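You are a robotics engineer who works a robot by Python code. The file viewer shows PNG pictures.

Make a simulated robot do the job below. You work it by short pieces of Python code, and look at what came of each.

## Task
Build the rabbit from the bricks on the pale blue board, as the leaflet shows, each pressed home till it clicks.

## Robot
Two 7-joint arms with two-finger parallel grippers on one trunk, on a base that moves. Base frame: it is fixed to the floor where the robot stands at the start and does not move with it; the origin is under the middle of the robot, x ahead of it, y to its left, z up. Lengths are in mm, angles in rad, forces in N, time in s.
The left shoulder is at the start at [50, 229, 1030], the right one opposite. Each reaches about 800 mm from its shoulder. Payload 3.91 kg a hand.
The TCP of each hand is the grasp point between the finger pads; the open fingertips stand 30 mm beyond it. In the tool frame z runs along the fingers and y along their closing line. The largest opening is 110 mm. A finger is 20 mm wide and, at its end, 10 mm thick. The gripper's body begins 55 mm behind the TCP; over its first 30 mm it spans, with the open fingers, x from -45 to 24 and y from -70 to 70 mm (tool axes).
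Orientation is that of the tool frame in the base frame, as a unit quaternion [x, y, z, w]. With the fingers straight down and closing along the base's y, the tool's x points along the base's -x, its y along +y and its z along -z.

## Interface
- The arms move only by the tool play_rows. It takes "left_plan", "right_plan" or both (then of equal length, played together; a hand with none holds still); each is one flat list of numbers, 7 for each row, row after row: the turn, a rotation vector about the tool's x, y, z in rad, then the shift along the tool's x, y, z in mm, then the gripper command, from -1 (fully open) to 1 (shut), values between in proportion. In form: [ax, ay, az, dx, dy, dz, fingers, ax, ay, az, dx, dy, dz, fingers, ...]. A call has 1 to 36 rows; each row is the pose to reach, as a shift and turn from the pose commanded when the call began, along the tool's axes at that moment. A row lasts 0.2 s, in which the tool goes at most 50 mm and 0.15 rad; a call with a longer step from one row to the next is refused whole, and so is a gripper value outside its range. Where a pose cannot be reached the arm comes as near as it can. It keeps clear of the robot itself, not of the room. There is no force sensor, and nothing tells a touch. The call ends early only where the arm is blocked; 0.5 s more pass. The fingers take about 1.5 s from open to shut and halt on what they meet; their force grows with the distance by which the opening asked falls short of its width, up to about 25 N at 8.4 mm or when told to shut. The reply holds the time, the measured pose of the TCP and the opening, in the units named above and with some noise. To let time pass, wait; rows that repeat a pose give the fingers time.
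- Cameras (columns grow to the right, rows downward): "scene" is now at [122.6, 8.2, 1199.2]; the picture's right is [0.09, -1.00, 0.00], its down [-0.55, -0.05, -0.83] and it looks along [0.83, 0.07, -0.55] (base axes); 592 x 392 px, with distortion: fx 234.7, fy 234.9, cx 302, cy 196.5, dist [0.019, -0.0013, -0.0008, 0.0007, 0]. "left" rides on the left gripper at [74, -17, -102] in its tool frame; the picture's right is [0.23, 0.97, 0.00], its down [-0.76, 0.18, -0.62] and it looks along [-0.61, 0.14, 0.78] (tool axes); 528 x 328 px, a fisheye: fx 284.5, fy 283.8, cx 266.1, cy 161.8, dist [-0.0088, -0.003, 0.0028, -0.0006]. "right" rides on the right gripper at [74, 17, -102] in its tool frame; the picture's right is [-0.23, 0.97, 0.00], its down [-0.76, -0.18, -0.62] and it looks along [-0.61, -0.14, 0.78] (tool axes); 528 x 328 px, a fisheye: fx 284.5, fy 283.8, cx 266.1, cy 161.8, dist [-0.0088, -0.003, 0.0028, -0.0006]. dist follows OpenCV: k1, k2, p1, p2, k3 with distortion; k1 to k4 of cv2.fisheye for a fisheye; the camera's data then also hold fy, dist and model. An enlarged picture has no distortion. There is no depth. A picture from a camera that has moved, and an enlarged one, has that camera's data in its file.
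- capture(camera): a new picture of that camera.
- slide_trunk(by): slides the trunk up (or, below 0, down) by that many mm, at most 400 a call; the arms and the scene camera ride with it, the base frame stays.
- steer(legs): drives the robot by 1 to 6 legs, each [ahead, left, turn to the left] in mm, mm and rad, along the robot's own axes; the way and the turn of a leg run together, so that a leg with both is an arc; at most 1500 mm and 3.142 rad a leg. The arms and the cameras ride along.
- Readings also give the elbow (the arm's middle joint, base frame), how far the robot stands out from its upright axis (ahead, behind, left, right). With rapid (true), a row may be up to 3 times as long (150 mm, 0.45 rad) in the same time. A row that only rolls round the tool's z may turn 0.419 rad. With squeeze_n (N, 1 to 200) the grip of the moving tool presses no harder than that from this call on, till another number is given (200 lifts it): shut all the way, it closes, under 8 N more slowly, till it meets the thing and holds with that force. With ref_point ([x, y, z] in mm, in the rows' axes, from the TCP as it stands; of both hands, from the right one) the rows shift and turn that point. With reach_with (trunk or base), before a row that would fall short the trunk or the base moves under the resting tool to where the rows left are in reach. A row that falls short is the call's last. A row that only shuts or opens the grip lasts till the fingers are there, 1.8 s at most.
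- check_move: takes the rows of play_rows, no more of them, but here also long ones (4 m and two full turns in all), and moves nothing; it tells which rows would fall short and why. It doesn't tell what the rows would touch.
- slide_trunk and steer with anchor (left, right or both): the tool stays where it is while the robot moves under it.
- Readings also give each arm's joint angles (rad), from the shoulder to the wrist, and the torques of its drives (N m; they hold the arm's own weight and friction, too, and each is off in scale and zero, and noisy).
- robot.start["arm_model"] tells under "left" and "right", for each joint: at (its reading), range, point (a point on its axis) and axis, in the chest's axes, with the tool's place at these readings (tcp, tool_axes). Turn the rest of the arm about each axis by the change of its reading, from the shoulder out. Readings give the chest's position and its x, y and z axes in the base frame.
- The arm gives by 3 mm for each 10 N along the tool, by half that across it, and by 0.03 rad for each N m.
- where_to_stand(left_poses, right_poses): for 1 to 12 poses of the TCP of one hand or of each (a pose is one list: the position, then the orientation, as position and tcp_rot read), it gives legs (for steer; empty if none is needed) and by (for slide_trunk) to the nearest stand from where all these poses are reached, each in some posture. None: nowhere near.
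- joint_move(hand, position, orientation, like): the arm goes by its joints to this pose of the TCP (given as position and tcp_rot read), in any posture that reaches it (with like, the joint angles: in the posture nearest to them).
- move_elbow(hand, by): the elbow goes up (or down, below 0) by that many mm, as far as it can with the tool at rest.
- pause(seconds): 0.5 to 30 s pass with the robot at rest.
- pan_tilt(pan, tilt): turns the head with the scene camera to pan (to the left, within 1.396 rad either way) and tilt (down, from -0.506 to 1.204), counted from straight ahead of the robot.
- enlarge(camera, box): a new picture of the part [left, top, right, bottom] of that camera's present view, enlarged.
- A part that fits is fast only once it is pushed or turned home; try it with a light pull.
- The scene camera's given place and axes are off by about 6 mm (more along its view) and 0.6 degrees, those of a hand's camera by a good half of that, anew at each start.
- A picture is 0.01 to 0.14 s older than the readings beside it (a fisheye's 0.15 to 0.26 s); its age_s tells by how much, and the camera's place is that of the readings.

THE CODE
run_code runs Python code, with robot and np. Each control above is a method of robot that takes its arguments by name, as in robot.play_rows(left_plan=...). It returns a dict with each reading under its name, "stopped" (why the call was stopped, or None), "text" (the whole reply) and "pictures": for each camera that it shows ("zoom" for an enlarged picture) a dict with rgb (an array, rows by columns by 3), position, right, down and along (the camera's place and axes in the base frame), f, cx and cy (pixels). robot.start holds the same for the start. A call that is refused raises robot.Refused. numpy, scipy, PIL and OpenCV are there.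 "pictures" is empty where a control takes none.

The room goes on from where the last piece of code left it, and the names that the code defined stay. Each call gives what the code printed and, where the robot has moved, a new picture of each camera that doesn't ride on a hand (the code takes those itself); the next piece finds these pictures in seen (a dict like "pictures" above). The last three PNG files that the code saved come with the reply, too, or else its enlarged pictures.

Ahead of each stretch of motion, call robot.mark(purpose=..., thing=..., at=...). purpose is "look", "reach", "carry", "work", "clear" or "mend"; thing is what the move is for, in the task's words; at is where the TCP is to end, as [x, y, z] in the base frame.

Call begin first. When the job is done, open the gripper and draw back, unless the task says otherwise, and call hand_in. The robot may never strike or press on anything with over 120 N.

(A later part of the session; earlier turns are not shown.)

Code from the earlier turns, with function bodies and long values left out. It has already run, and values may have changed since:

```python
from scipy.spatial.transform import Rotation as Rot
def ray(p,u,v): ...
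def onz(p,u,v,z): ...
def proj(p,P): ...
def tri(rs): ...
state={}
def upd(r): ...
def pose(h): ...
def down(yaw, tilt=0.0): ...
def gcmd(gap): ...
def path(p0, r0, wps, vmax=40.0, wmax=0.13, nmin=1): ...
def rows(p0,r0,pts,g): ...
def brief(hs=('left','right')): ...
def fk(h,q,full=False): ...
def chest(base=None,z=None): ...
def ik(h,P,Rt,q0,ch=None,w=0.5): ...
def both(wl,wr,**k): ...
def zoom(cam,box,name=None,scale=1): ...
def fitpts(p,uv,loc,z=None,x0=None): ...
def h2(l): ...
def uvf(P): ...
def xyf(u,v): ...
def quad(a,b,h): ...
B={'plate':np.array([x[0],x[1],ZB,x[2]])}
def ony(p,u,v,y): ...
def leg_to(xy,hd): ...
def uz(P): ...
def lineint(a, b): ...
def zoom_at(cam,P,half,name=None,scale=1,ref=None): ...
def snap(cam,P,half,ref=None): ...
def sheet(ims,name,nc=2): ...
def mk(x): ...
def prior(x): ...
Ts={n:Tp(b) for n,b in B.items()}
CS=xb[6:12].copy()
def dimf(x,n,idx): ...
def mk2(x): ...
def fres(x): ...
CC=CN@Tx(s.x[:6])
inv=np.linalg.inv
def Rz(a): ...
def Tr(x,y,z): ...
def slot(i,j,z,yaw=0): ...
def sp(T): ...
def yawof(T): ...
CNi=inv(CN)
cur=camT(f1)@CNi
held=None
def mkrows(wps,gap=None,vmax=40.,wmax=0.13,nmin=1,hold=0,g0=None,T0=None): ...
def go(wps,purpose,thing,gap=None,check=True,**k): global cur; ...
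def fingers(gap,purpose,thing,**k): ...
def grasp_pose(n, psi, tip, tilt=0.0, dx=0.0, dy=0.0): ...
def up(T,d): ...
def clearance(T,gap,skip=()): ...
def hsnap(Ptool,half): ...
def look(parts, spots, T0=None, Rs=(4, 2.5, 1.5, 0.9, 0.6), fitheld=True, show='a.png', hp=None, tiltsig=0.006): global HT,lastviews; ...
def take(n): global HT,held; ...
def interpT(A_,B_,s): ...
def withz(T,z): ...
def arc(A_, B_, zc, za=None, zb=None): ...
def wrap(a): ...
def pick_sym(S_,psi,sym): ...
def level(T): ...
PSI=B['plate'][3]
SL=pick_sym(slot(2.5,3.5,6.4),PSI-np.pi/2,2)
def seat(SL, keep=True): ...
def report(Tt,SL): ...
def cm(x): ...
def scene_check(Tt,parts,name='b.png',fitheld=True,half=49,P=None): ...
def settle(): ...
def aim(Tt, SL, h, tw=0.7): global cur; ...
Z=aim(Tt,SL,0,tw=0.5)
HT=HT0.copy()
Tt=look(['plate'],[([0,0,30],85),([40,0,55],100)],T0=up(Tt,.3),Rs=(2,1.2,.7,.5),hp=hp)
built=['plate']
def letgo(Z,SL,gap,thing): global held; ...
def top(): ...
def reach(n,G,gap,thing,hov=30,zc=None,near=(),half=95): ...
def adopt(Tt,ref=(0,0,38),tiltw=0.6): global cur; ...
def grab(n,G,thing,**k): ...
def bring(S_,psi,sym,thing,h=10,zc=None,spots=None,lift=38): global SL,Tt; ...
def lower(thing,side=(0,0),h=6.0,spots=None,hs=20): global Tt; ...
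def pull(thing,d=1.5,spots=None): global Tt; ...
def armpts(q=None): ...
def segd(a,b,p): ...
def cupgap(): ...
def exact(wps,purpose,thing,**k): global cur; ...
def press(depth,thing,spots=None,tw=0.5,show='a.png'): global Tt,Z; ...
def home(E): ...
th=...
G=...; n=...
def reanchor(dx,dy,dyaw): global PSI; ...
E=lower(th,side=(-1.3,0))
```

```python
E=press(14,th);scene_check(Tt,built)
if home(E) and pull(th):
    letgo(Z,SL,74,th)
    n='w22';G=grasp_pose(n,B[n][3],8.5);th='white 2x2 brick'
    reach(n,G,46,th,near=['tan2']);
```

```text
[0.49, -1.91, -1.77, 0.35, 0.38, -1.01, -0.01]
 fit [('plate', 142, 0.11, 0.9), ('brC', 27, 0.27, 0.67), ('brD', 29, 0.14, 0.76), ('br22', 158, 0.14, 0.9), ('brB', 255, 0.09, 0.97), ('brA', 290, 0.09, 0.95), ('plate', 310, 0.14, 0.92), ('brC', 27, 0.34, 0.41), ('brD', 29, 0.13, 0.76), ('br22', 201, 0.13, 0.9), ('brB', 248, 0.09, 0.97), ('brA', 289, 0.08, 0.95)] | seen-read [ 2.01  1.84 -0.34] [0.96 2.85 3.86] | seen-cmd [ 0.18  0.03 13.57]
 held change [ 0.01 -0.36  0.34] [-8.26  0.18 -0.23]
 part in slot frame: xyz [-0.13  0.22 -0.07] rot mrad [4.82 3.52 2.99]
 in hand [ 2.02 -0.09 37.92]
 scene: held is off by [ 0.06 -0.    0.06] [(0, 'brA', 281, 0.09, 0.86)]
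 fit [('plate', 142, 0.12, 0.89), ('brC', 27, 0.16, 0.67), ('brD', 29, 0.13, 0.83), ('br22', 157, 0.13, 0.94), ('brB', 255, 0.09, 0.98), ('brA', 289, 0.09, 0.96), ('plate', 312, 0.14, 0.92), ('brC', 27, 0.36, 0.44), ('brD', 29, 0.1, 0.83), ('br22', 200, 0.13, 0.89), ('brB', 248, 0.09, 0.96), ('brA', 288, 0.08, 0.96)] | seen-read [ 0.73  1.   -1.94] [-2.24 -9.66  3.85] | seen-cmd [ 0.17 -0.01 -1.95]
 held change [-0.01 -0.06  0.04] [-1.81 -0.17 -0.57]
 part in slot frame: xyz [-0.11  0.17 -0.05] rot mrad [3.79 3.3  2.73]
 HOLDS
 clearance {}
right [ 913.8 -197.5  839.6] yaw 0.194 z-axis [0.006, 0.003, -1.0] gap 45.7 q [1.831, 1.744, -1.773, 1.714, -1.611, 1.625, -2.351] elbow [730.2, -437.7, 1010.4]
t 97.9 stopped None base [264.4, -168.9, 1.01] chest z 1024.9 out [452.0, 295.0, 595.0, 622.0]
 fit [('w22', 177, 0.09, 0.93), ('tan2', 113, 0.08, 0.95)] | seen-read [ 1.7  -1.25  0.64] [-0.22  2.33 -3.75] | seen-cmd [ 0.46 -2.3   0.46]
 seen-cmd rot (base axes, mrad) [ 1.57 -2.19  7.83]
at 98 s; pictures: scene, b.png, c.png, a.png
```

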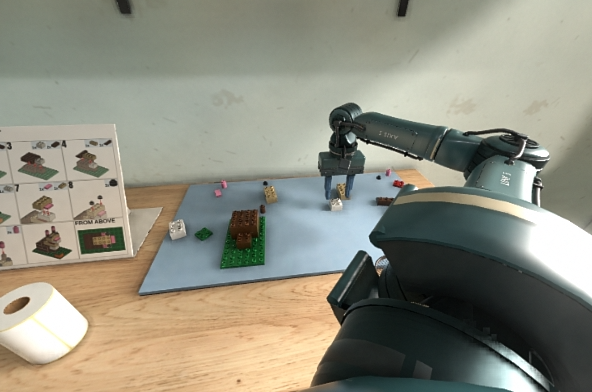

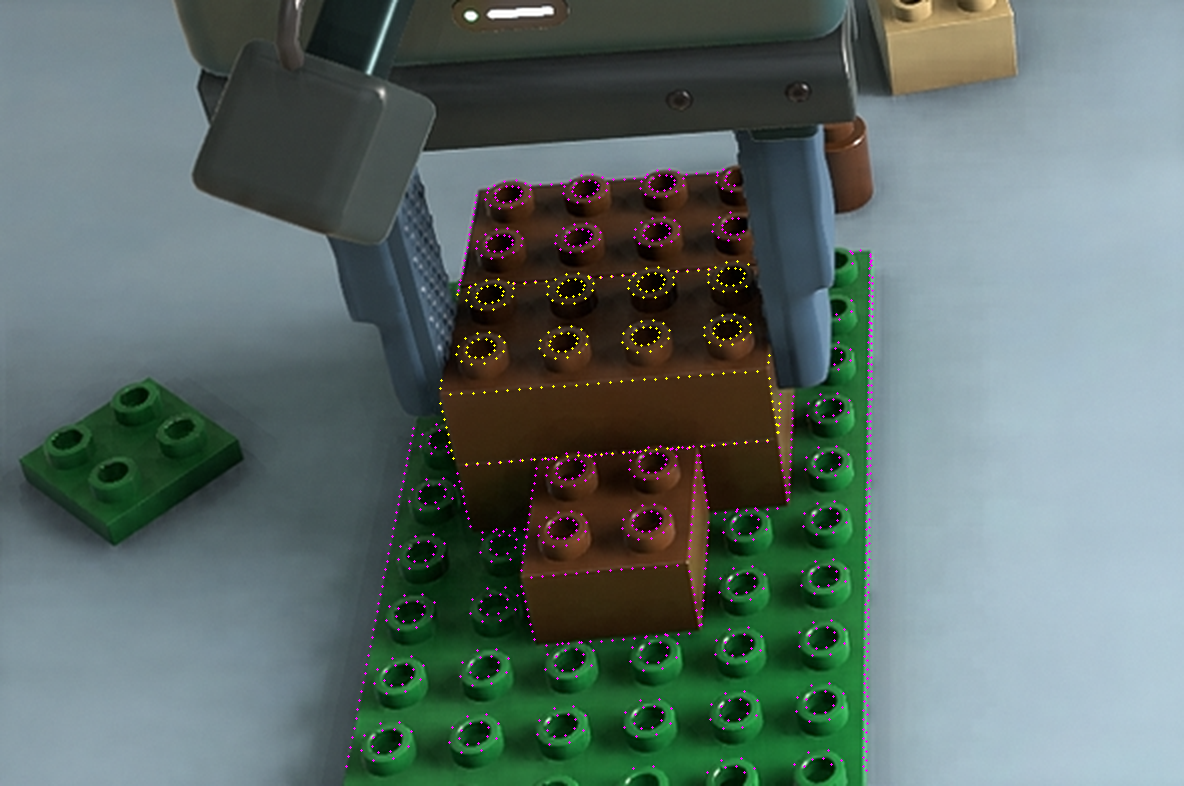

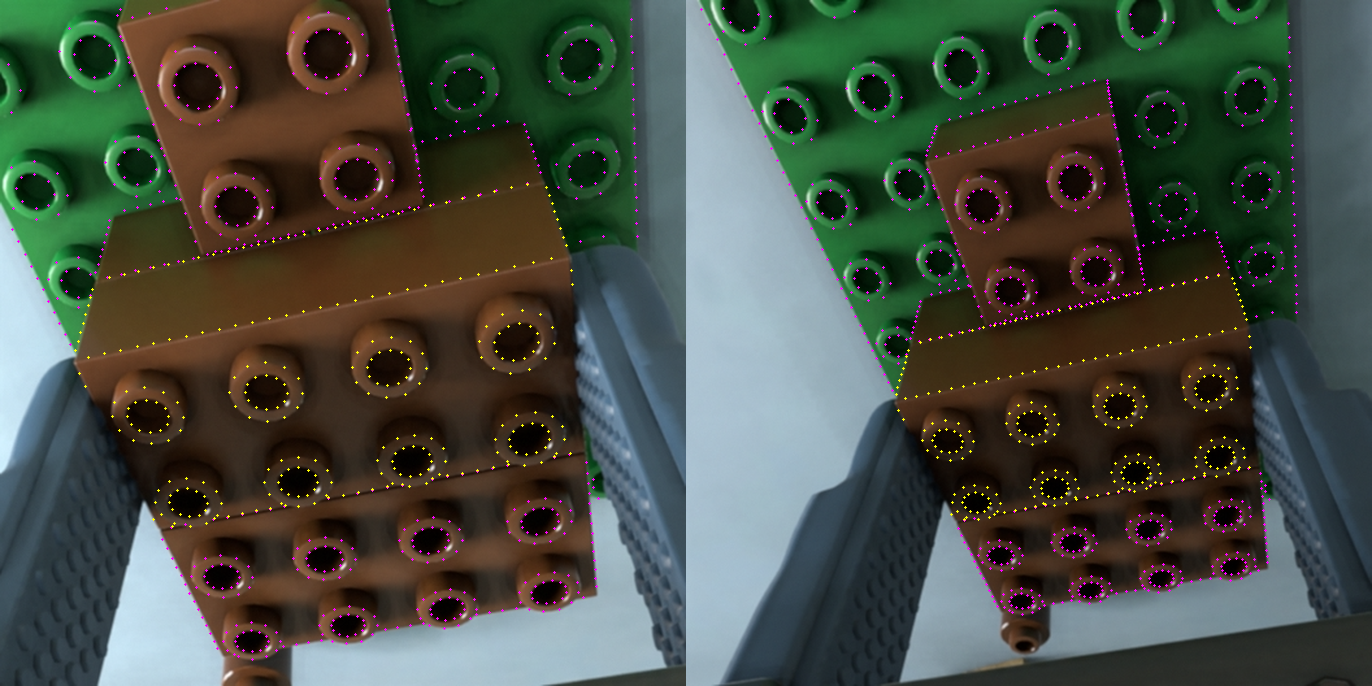

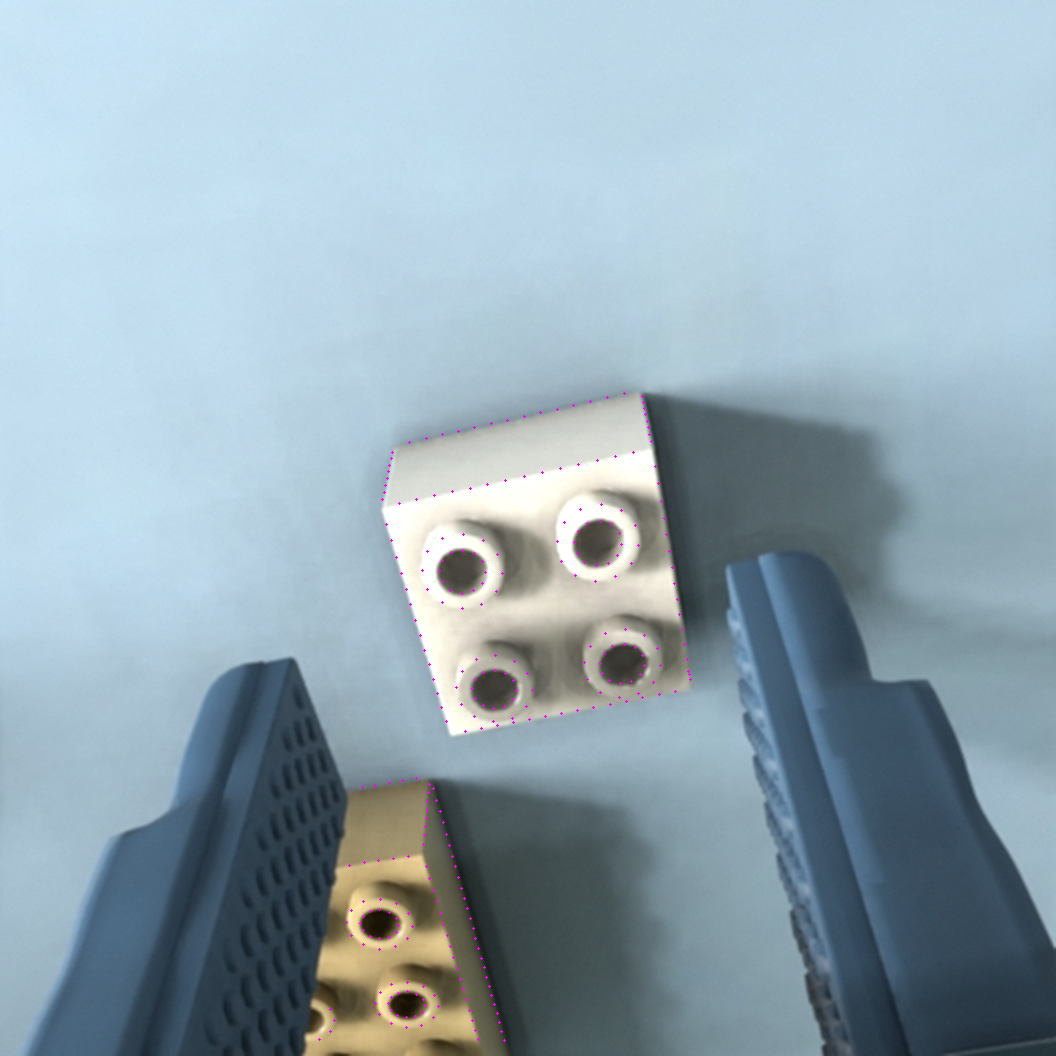

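```python
grab(n,G,th)
bring(slot(5.5,2.5,25.6),PSI,4,th,h=27)
E=lower(th,side=(-1.3,0))
if np.abs(E[:2,3]).max()<1.6:
    E=press(9,th);scene_check(Tt,built)
```

```text
gap 30.5
right [751.6  32.3 860.2] yaw 0.178 z-axis [-0.002, -0.002, -1.0] gap 30.5 q [1.812, 1.127, -1.794, 1.908, -1.473, 1.534, -1.539] elbow [792.9, -264.8, 1062.5]
t 102.7 stopped None base [264.4, -168.9, 1.01] chest z 1028.7 out [485.0, 295.0, 595.0, 567.0]
[10.85, -0.93, 5.83, -0.35, 0.01, -0.11, -0.05]
 fit [('plate', 311, 0.13, 0.92), ('brD', 6, 0.46, 0.17), ('br22', 106, 0.18, 0.74), ('brB', 141, 0.08, 0.97), ('brA', 71, 0.06, 0.93), ('w22', 161, 0.09, 0.94), ('plate', 520, 0.11, 0.92), ('brD', 6, 0.4, 0.0), ('br22', 109, 0.15, 0.72), ('brB', 141, 0.12, 0.9), ('brA', 73, 0.08, 0.92), ('w22', 161, 0.1, 0.96)] | seen-read [ 1.66 -0.02 -0.24] [3.18 3.83 3.87] | seen-cmd [ 1.88  3.55 -1.02]
 held change [-0.56  0.01  1.63] [  1.54 -13.21  -0.45]
 part in slot frame: xyz [ 1.68  2.95 27.62] rot mrad [-4.46 -6.72 -6.12]
 in hand [ 0.56  0.01 36.87]
 fit [('plate', 302, 0.13, 0.92), ('brD', 4, 0.12, 1.0), ('br22', 49, 0.26, 0.63), ('brB', 14, 0.11, 1.0), ('brA', 122, 0.08, 0.98), ('w22', 161, 0.09, 0.95), ('plate', 510, 0.12, 0.88), ('brD', 4, 0.02, 1.0), ('br22', 48, 0.17, 0.58), ('brB', 12, 0.25, 0.92), ('brA', 117, 0.06, 0.97), ('w22', 159, 0.08, 0.95)] | seen-read [ 1.56  2.   -0.85] [-0.06  1.35  1.8 ] | seen-cmd [-0.43  0.68 -0.27]
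 held change [ 0.06 -0.02 -0.06] [ 0.37 -1.64 -0.13]
 part in slot frame: xyz [-0.27  0.72  5.67] rot mrad [-1.16 -9.61 -4.32]
 in hand [ 0.5  -0.01 36.93]
[4.52, -1.74, 1.62, 0.31, -0.03, -0.94, -0.04]
 fit [('plate', 298, 0.12, 0.95), ('br22', 47, 0.32, 0.36), ('brB', 11, 0.06, 1.0), ('brA', 133, 0.07, 0.98), ('w22', 160, 0.09, 0.96), ('plate', 505, 0.12, 0.9), ('br22', 47, 0.27, 0.62), ('brB', 12, 0.2, 0.92), ('brA', 125, 0.04, 1.0), ('w22', 158, 0.09, 0.97)] | seen-read [2.09 2.37 0.16] [-0.78  0.82  3.23] | seen-cmd [0.15 0.01 9.26]
 held change [ 0.1  -0.04 -0.23] [0.44 0.77 0.32]
 part in slot frame: xyz [0.31 0.23 0.03] rot mrad [ 7.97 -5.46  3.15]
 in hand [ 0.39 -0.06 37.15]
 scene: held is off by [ 0.14 -0.1   0.1 ] [(0, 'w22', 149, 0.11, 0.89)]
at 106 s; pictures: scene, a.png, b.png
```

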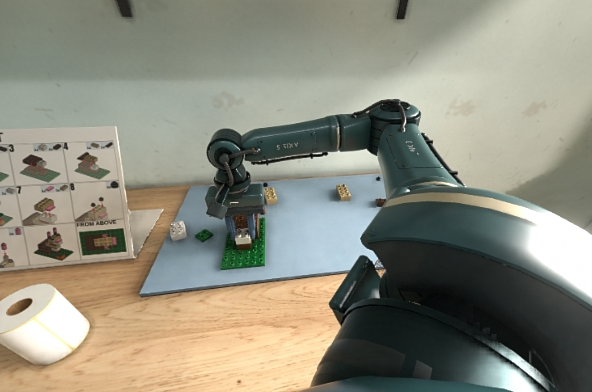

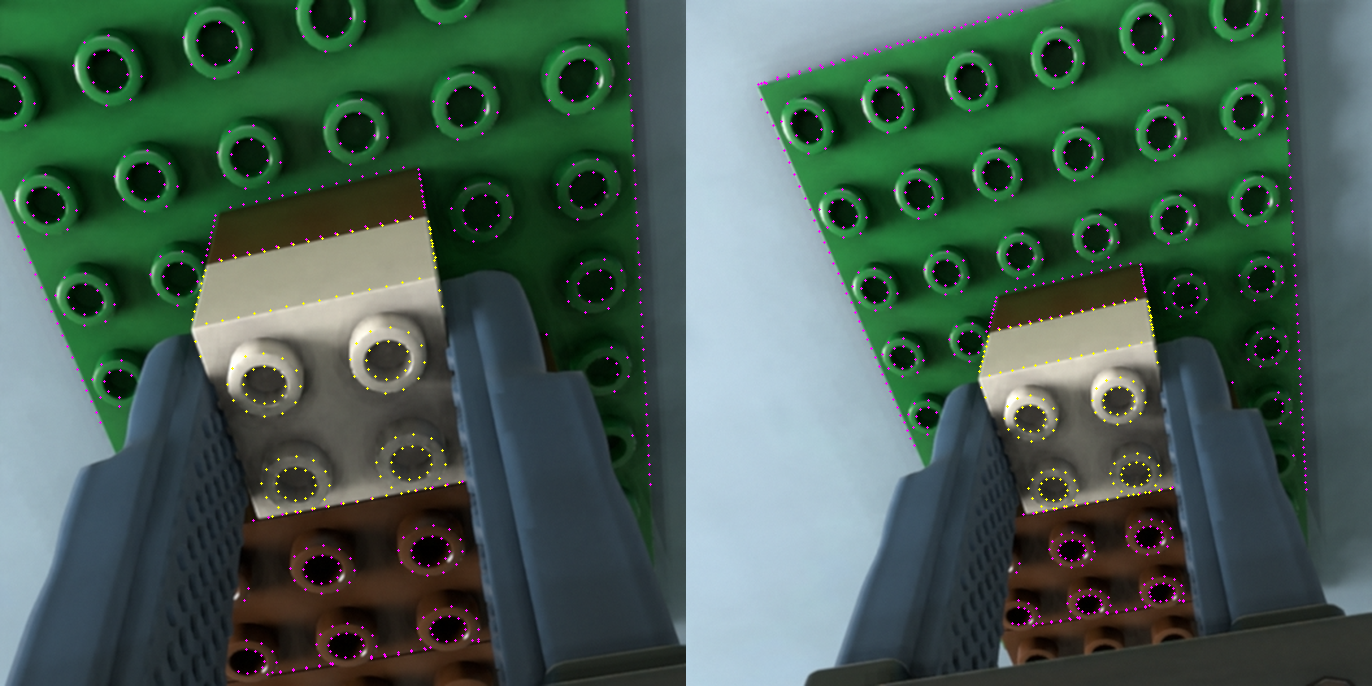

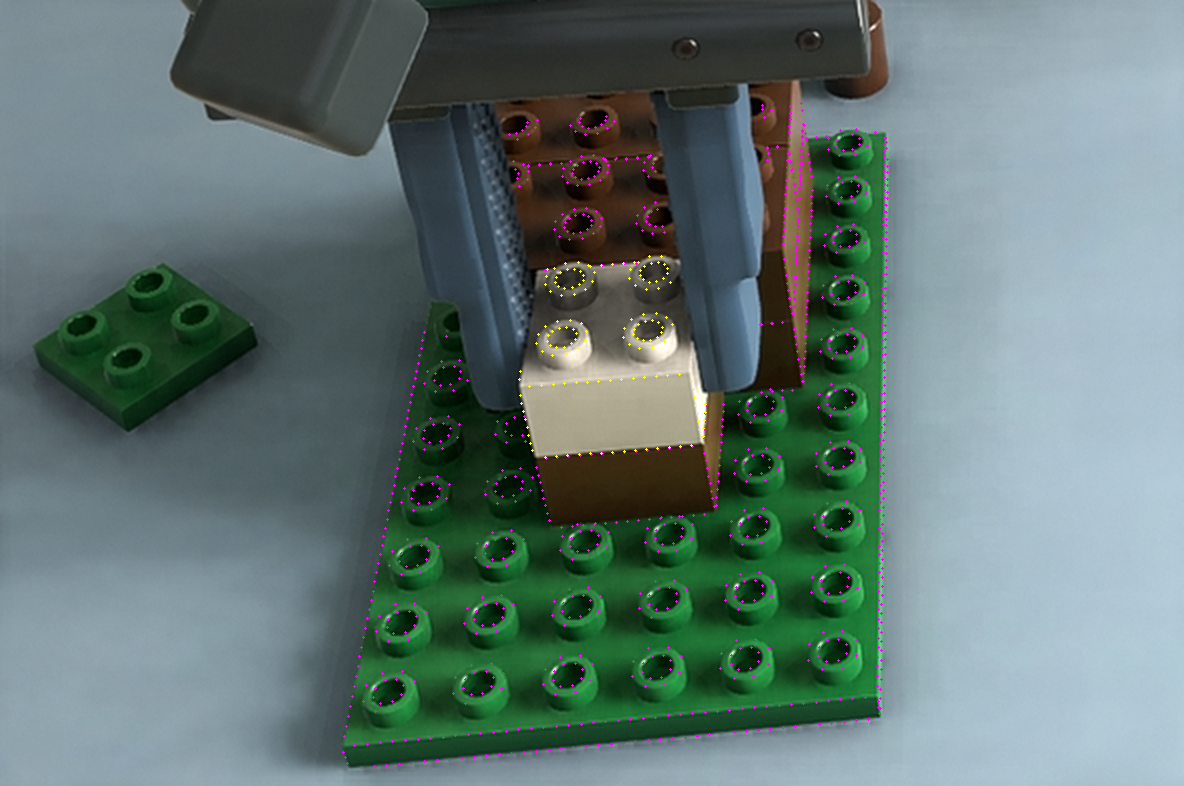

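```python
if home(E) and pull(th):
    letgo(Z,SL,42,th)
    n='slope';G=grasp_pose(n,B[n][3]+np.pi/2,4.5,dx=1.5);th='brown slope brick'
    reach(n,G,76,th,near=['pur','red'],hov=33);print(cupgap())
```

```text
fit [('plate', 299, 0.13, 0.94), ('br22', 47, 0.32, 0.38), ('brB', 12, 0.07, 1.0), ('brA', 133, 0.06, 1.0), ('w22', 161, 0.09, 0.96), ('plate', 508, 0.12, 0.88), ('br22', 47, 0.28, 0.62), ('brB', 11, 0.2, 0.91), ('brA', 123, 0.04, 0.99), ('w22', 158, 0.09, 0.97)] | seen-read [ 1.04  0.58 -2.09] [ 1.32 -3.24  4.4 ] | seen-cmd [ 0.16 -0.02 -1.18]
 held change [-0.    0.02 -0.01] [ 0.38  0.2  -0.15]
 part in slot frame: xyz [0.28 0.23 0.09] rot mrad [ 8.5  -4.44  3.53]
 HOLDS
 clearance {}
right [ 947.6 -354.2  837.9] yaw -0.024 z-axis [0.0, 0.006, -1.0] gap 75.7 q [1.852, 1.988, -1.71, 1.497, -1.688, 1.676, -2.595] elbow [677.7, -487.9, 996.7]
t 112.2 stopped None base [264.4, -168.9, 1.01] chest z 1029.5 out [452.0, 295.0, 595.0, 727.0]
 fit [('slope', 256, 0.07, 0.96), ('pur', 157, 0.11, 0.9)] | seen-read [ 5.29 -2.33 -0.65] [-1.75 10.27 -1.55] | seen-cmd [ 3.57 -2.7  -0.91]
 seen-cmd rot (base axes, mrad) [ 7.43 12.11  8.47]
100
at 112 s; pictures: scene, c.png, a.png
```

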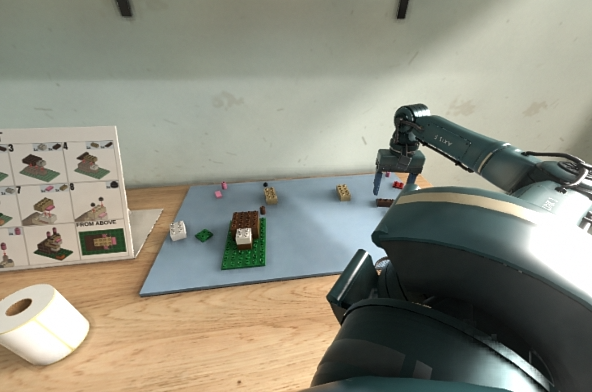

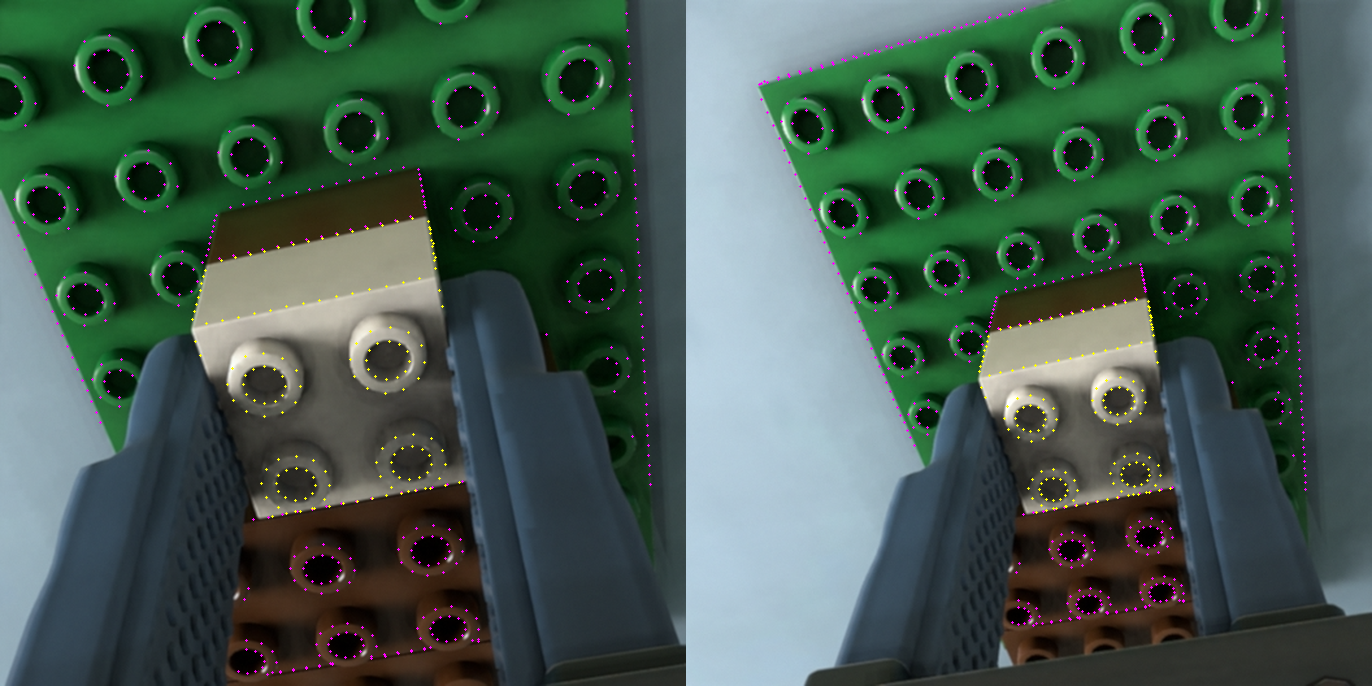

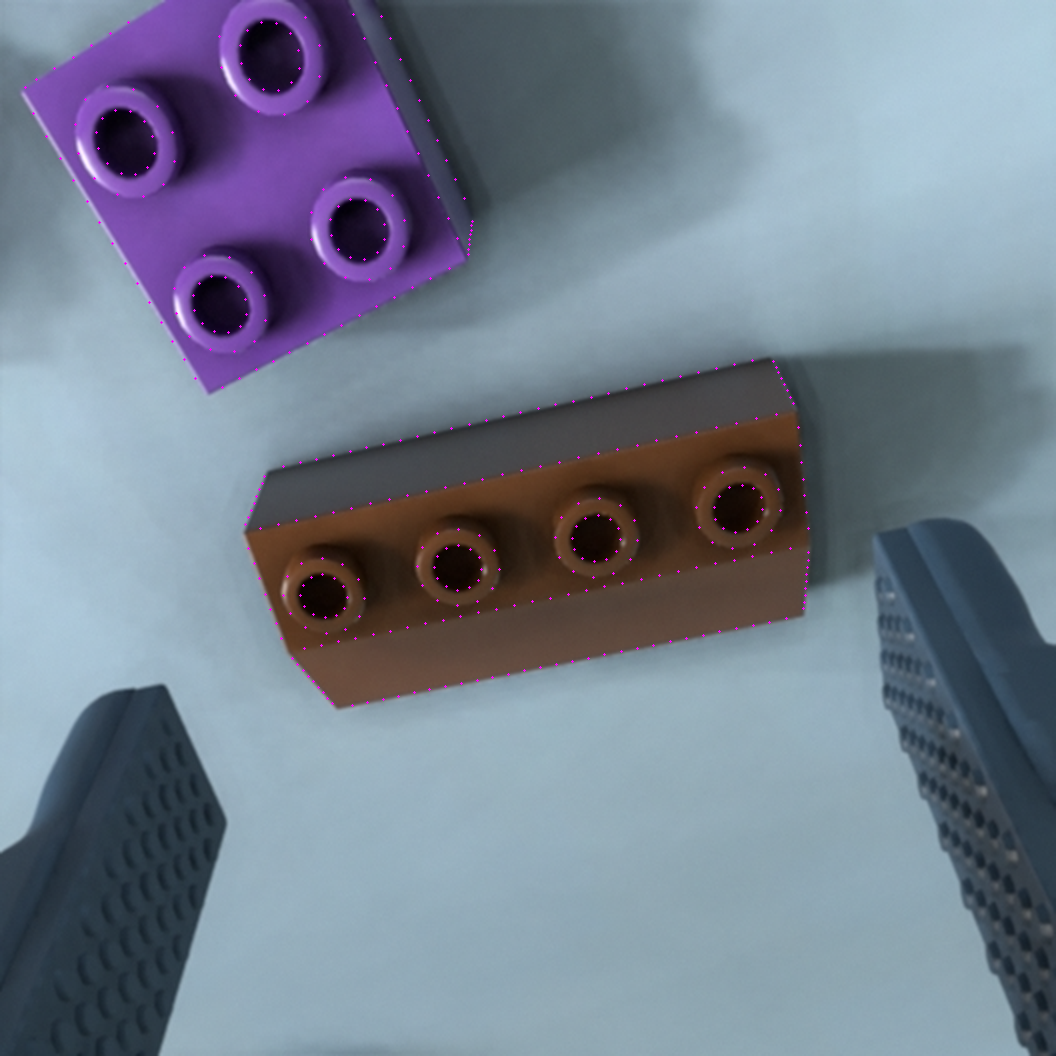

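```python
grab(n,G,th)
bring(slot(1.5,2.5,44.8,np.pi/2),PSI,1,th,h=12)
E=lower(th)
if np.abs(E[:2,3]).max()<1.6:
    E=press(14,th);scene_check(Tt,built)
```

```text
gap 62.8
right [810.1  44.2 860.2] yaw 0.180 z-axis [0.008, 0.001, -1.0] gap 62.8 q [1.728, 1.107, -1.71, 1.695, -1.508, 1.562, -1.724] elbow [796.3, -255.3, 1051.8]
t 118.2 stopped None base [264.4, -168.9, 1.01] chest z 1029.3 out [525.0, 295.0, 595.0, 561.0]
[11.28, -1.76, 6.29, -0.18, -0.01, -0.09, -0.02]
 fit [('plate', 71, 0.15, 0.79), ('brC', 10, 0.06, 1.0), ('brB', 29, 0.27, 0.66), ('brA', 195, 0.19, 0.72), ('w22', 7, 0.33, 0.0), ('slope', 230, 0.07, 0.97), ('plate', 139, 0.19, 0.69), ('brC', 13, 0.06, 0.85), ('brD', 11, 0.18, 0.64), ('br22', 15, 0.07, 0.87), ('brB', 29, 0.26, 0.72), ('brA', 226, 0.23, 0.62), ('w22', 77, 0.27, 0.58), ('slope', 225, 0.06, 0.95)] | seen-read [ 2.78 -0.93 -4.03] [-20.81   3.77   1.91] | seen-cmd [-0.18  1.11 -4.6 ]
 held change [ 0.09 -0.16  0.85] [11.87 -3.58  5.37]
 part in slot frame: xyz [-1.74 -0.1   8.26] rot mrad [13.   17.53  4.17]
 in hand [-1.34 -0.09 33.65]
 fit [('plate', 70, 0.13, 0.76), ('brC', 10, 0.08, 1.0), ('brB', 29, 0.26, 0.69), ('brA', 182, 0.18, 0.67), ('w22', 6, 0.32, 0.0), ('slope', 229, 0.08, 0.97), ('plate', 134, 0.17, 0.64), ('brC', 13, 0.09, 0.85), ('brD', 11, 0.39, 0.27), ('br22', 15, 0.17, 0.6), ('brB', 28, 0.26, 0.61), ('brA', 206, 0.2, 0.67), ('w22', 75, 0.24, 0.6), ('slope', 223, 0.06, 0.96)] | seen-read [ 2.8  -2.   -1.36] [-24.29   4.06   1.34] | seen-cmd [ 0.56 -0.06  0.67]
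 held change [-0.02  0.    0.01] [0.55 0.57 0.33]
 part in slot frame: xyz [-0.13  0.53  6.68] rot mrad [ 4.13 13.85 -3.94]
 in hand [-1.34 -0.07 33.63]
[0.6, -1.85, -1.35, 0.29, 0.15, -0.88, -0.03]
 fit [('plate', 70, 0.08, 0.87), ('brC', 12, 0.18, 0.92), ('brB', 30, 0.24, 1.0), ('brA', 265, 0.13, 0.95), ('w22', 11, 0.04, 1.0), ('slope', 232, 0.09, 0.96), ('plate', 184, 0.15, 0.85), ('brC', 14, 0.2, 0.93), ('brD', 21, 0.26, 0.57), ('br22', 21, 0.25, 0.52), ('brB', 30, 0.25, 1.0), ('brA', 303, 0.12, 0.92), ('w22', 107, 0.1, 0.93), ('slope', 227, 0.05, 0.97)] | seen-read [1.85 1.51 0.9 ] [0.53 3.51 6.65] | seen-cmd [-1.03  3.39 18.01]
 held change [0.02 0.07 0.42] [ 1.32  8.97 -3.91]
 part in slot frame: xyz [-2.78  0.06  4.45] rot mrad [15.36 -5.56 -5.19]
 in hand [-1.41 -0.08 33.21]
 scene: held is off by [ 0.07 -0.06  0.05] [(0, 'slope', 182, 0.17, 0.8)]
at 121 s; pictures: scene, a.png, b.png
```

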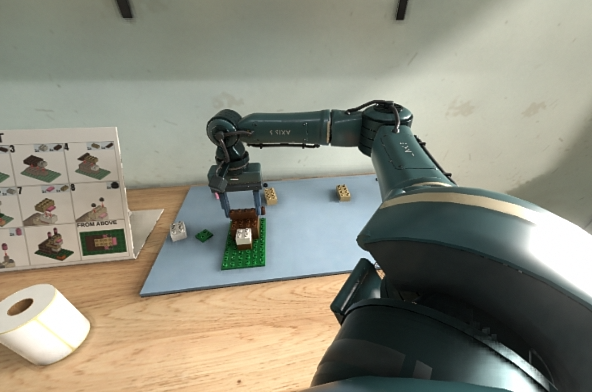

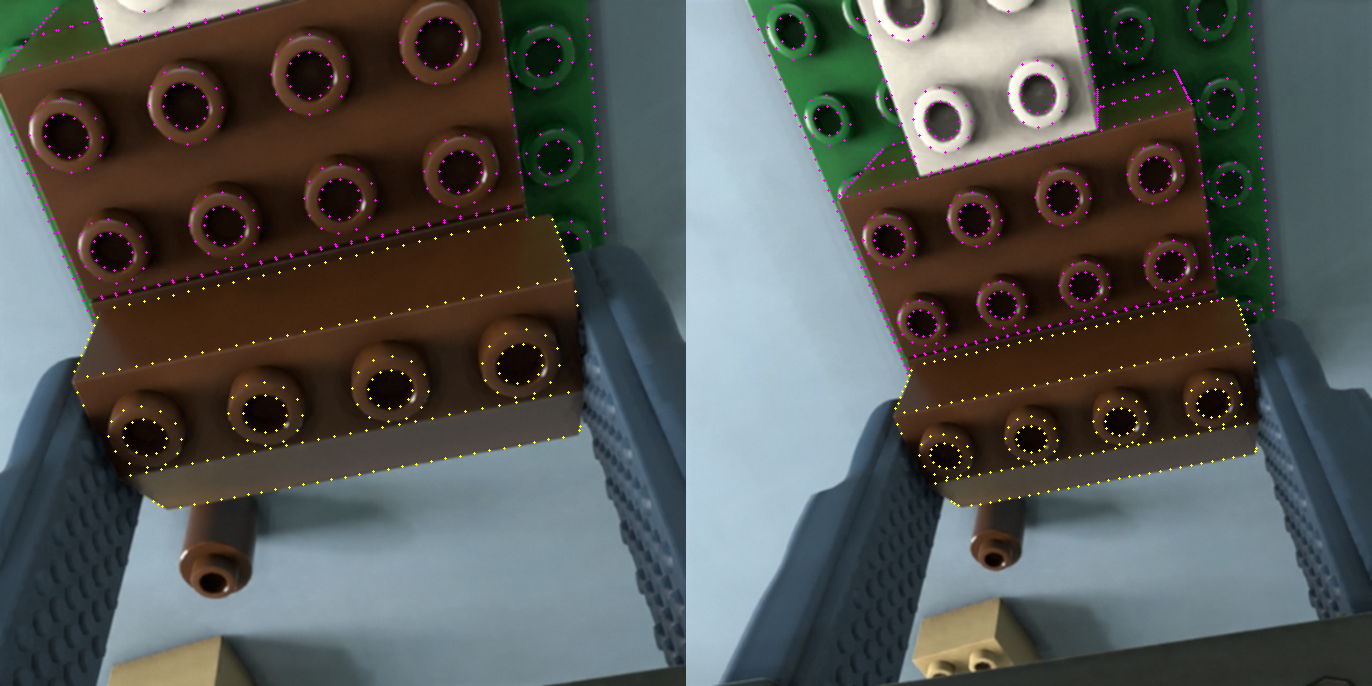

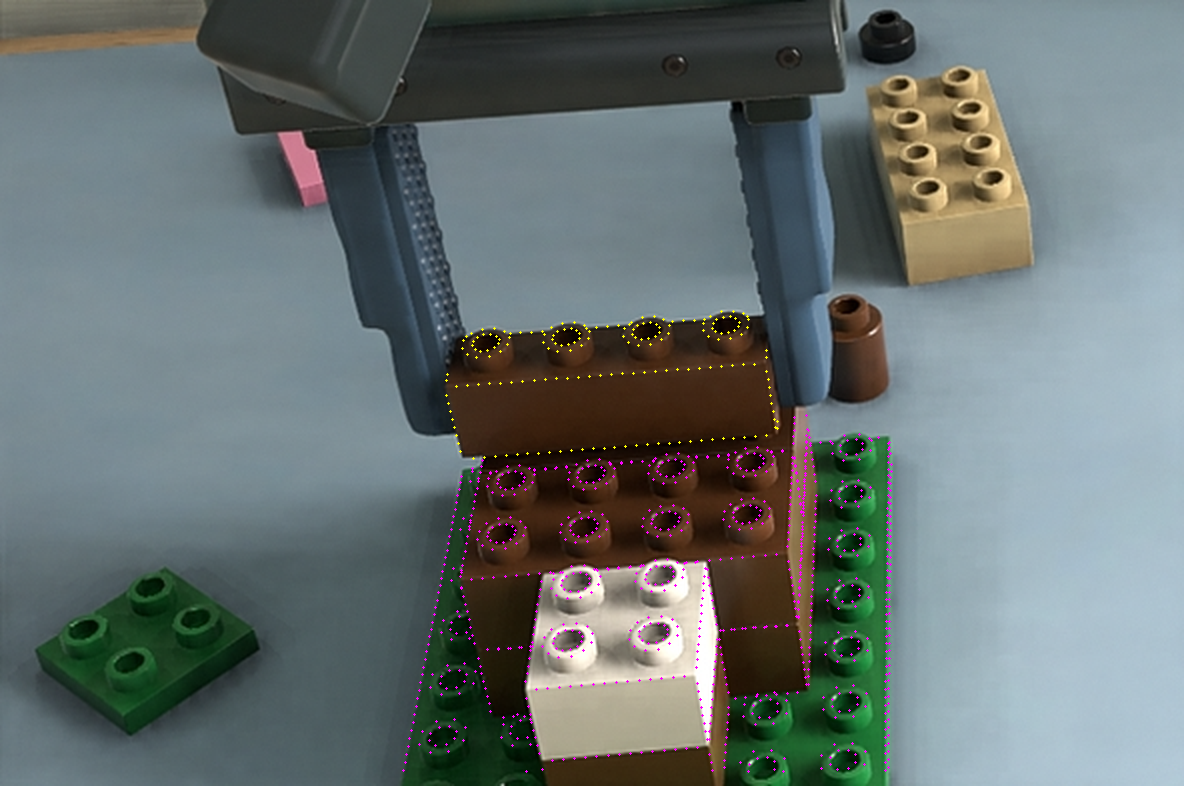

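```python
exact([up(Z,-6),up(Z,2.5),Tr(0.6,-1.6,0)@up(Z,4),Tr(0.8,-2.8,0)@up(Z,4)],'mend',th);settle();brief(['right'])
def look(parts,spots,T0=None,Rs=(4,2.5,1.5,0.9,0.6),fitheld=True,show='a.png',hp=None,tiltsig=.006):
    global HT,lastviews,Q
    vs=[hsnap(P,h) for P,h in spots];gap=state['right_finger_gap']
    Tread=camT(vs[0])@CNi
    sg=np.array([3,3,3,tiltsig,tiltsig,.008]+list(hp or [2,2,2,.02,.02,.02]))
    nm=list(parts)+([held] if held and fitheld else [])
    xs_=[1,1,1,.005,.005,.005,1,1,1,.02,.02,.02];best=None
    T0=Tread if T0 is None else T0
    starts=[(T0,Rs),(Tr(1.5,0,0)@Tread,(2.5,1.5,.9,.6)),(Tr(1.5,2,0)@Tread,(2.5,1.5,.9,.6)),(Tr(3,-2,0)@Tread,(2.5,1.5,.9,.6)),(Tr(-1,0,0)@Tread,(2.5,1.5,.9,.6))]
    for Tv,R_ in starts:
        def model(x,Tv=Tv):
            Tt=Tv@Tx(x[:6]);TT=dict(Ts)
            if held: TT[held]=Tt@HT@Tx(x[6:12])
            for p in vs: p['occ']=[(Tt,handprims(gap))]
            return [Tt@CC]*len(vs),[TT]*len(vs)
        x=np.zeros(12)
        # coarse steps keep the tilt; the fine ones free it
        if len(R_)>2:
            s2=sg*[1,1,1,.05,.05,.3,1,1,1,.2,.2,.2]
            x,info=fit(vs,model,x,[nm]*len(vs),Rs=R_[:-2],xs=xs_,prior=lambda x:x/s2*1.5)
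        x,info=fit(vs,model,x,[nm]*len(vs),Rs=(1.2,)+tuple(R_[-2:]),xs=xs_,prior=lambda x:x/sg*1.5)
        fx=[i for i in info if i[1]!=held];q=sum(i[2]*i[4] for i in fx)/max(1,sum(i[2] for i in fx))
        if best is None or q>best[0]: best=(q,x,info,Tv,model)
        if q>0.84: break
    q,x,info,Tv,model=best
    Tc,TT=model(x);Tt=Tv@Tx(x[:6])
    hx=[i for i in info if i[1]==held];qh=sum(i[2]*i[4] for i in hx)/max(1,sum(i[2] for i in hx)) if hx else 1
    if held: HT=HT@Tx(x[6:12])
    lastviews=(vs,Tc,TT,nm)
    if show: sheet([overlay(p,Tc[0],TT[0],nm,1.3 if len(vs)>1 else 2,{held:(255,255,0)}) for p in vs],show)
    d=Rot.from_matrix((inv(Tread)@Tt)[:3,:3]).as_rotvec()*1000
    Q=dict(q=q,qh=qh,tilt=np.abs(d[:2]).max())
    print(' fit q %.2f (n %d) held %.2f'%(q,sum(i[2] for i in info if i[1]!=held),qh),'| seen-read',Tt[:3,3]-Tread[:3,3],d,'| seen-cmd',Tt[:3,3]-cur[:3,3])
    return Tt
def scene_check(Tt,parts,name='b.png',fitheld=True,half=49,P=None):
    global SOFF
    sv=snap('scene',(Tt@HT)[:3,3]-[0,0,10] if P is None else P,half)
    TT={**Ts};sv['occ']=[(Tt,handprims(state['right_finger_gap']))]
    if held: TT[held]=Tt@HT
    x,info=fit([sv],lambda x:([camT(sv)@Tx(CS+x)],[TT]),np.zeros(6),[parts],Rs=(4,2.5,1.5,.8),xs=[1,1,1,.002,.002,.002],prior=lambda x:x/np.array([2,2,2,.003,.003,.003]))
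    Tc=camT(sv)@Tx(CS+x);q=sum(i[2]*i[4] for i in info)/sum(i[2] for i in info)
    if held and fitheld:
        y,i2=fit([sv],lambda y:([Tc],[{**TT,held:Tr(*y)@TT[held]}]),np.zeros(3),[[held]],Rs=(2,1,.6),prior=lambda y:np.r_[y/3,(y@(TT[held][:3,3]-Tc[:3,3]))/np.linalg.norm(TT[held][:3,3]-Tc[:3,3])*30])
        print(' scene q %.2f: held is off by'%q,y,i2);SOFF=(y,i2[0][4] if i2 else 0,q)
    overlay(sv,Tc,TT,parts+([held] if held else []),2,{held:(255,255,0)}).save(name)
    return sv,Tc
def sure(E,lim=1.6):
    ok=Q['q']>0.8 and Q['qh']>0.8 and Q['tilt']<14 and np.abs(E[:2,3]).max()<lim and np.linalg.norm(SOFF[0])<0.8 and SOFF[1]>0.7
    print(' sure' if ok else ' NOT sure',Q);return ok
Tt=look(built,[([0,0,30],85),([40,0,55],110)],Rs=(3,2,1,.6,.45),hp=[.7,.7,.7,.004,.004,.004])
E=report(Tt,SL);scene_check(Tt,built);sure(E)
```

```text
right [811.6  39.5 857.6] yaw 0.178 z-axis [-0.0, -0.02, -1.0] gap 63.0 q [1.714, 1.105, -1.703, 1.682, -1.506, 1.58, -1.735] elbow [792.9, -253.2, 1050.0]
t 123.1 stopped None base [264.4, -168.9, 1.01] chest z 1029.5 out [525.0, 295.0, 595.0, 561.0]
 fit q 0.90 (n 1082) held 0.96 | seen-read [ 1.08  1.17 -0.39] [3.44 2.34 7.35] | seen-cmd [-1.32  3.5   4.57]
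 part in slot frame: xyz [ 0.28 -0.24  9.02] rot mrad [  6.27 -14.58  -4.36]
 scene q 0.74: held is off by [ 0.05 -0.16 -0.02] [(0, 'slope', 182, 0.14, 0.77)]
 sure {'q': 0.8953789279112754, 'qh': 0.9550544662309368, 'tilt': np.float64(3.4359207887056953)}
at 123 s; pictures: scene, a.png, b.png
```

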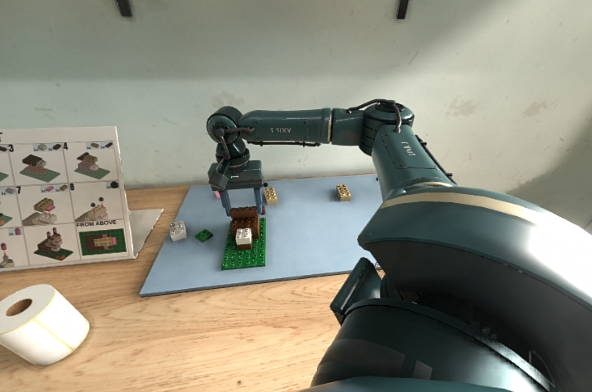

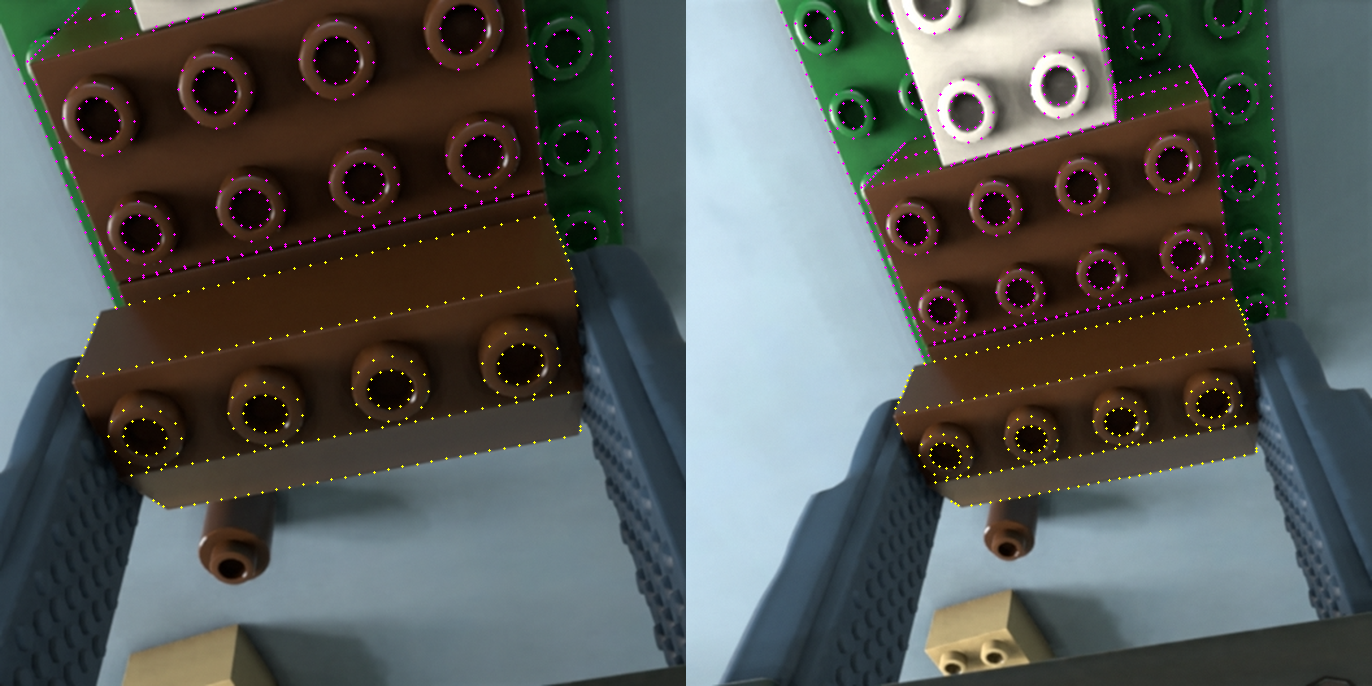

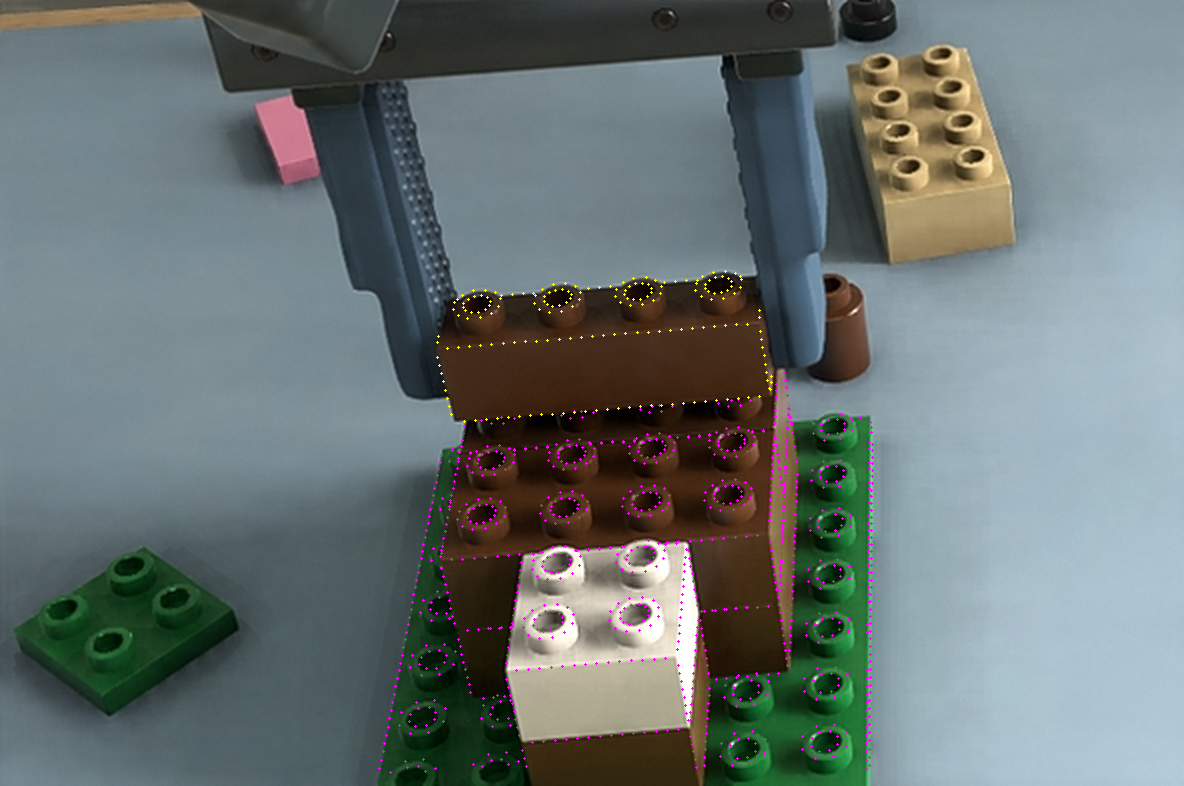

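```python
E=press(14,th,tw=0.9);scene_check(Tt,built)
if home(E) and pull(th):
    letgo(Z,SL,74,th)
    n='tan2';G=grasp_pose(n,B[n][3],8.5);th='tan 2x4 brick'
    reach(n,G,46,th,half=105)
```

```text
[-0.04, -1.63, -2.09, 0.61, 0.17, -0.99, -0.01]
 fit q 0.89 (n 1063) held 0.98 | seen-read [ 1.5   1.84 -0.46] [3.65 0.48 3.74] | seen-cmd [ 0.11 -0.06 14.05]
 part in slot frame: xyz [-0.31  0.25  0.72] rot mrad [14.31  4.81  3.71]
 in hand [-1.24  0.02 32.53]
 scene q 0.71: held is off by [-0.08 -0.2  -0.18] [(0, 'slope', 184, 0.14, 0.71)]
at 125 s; pictures: scene, a.png, b.png
```

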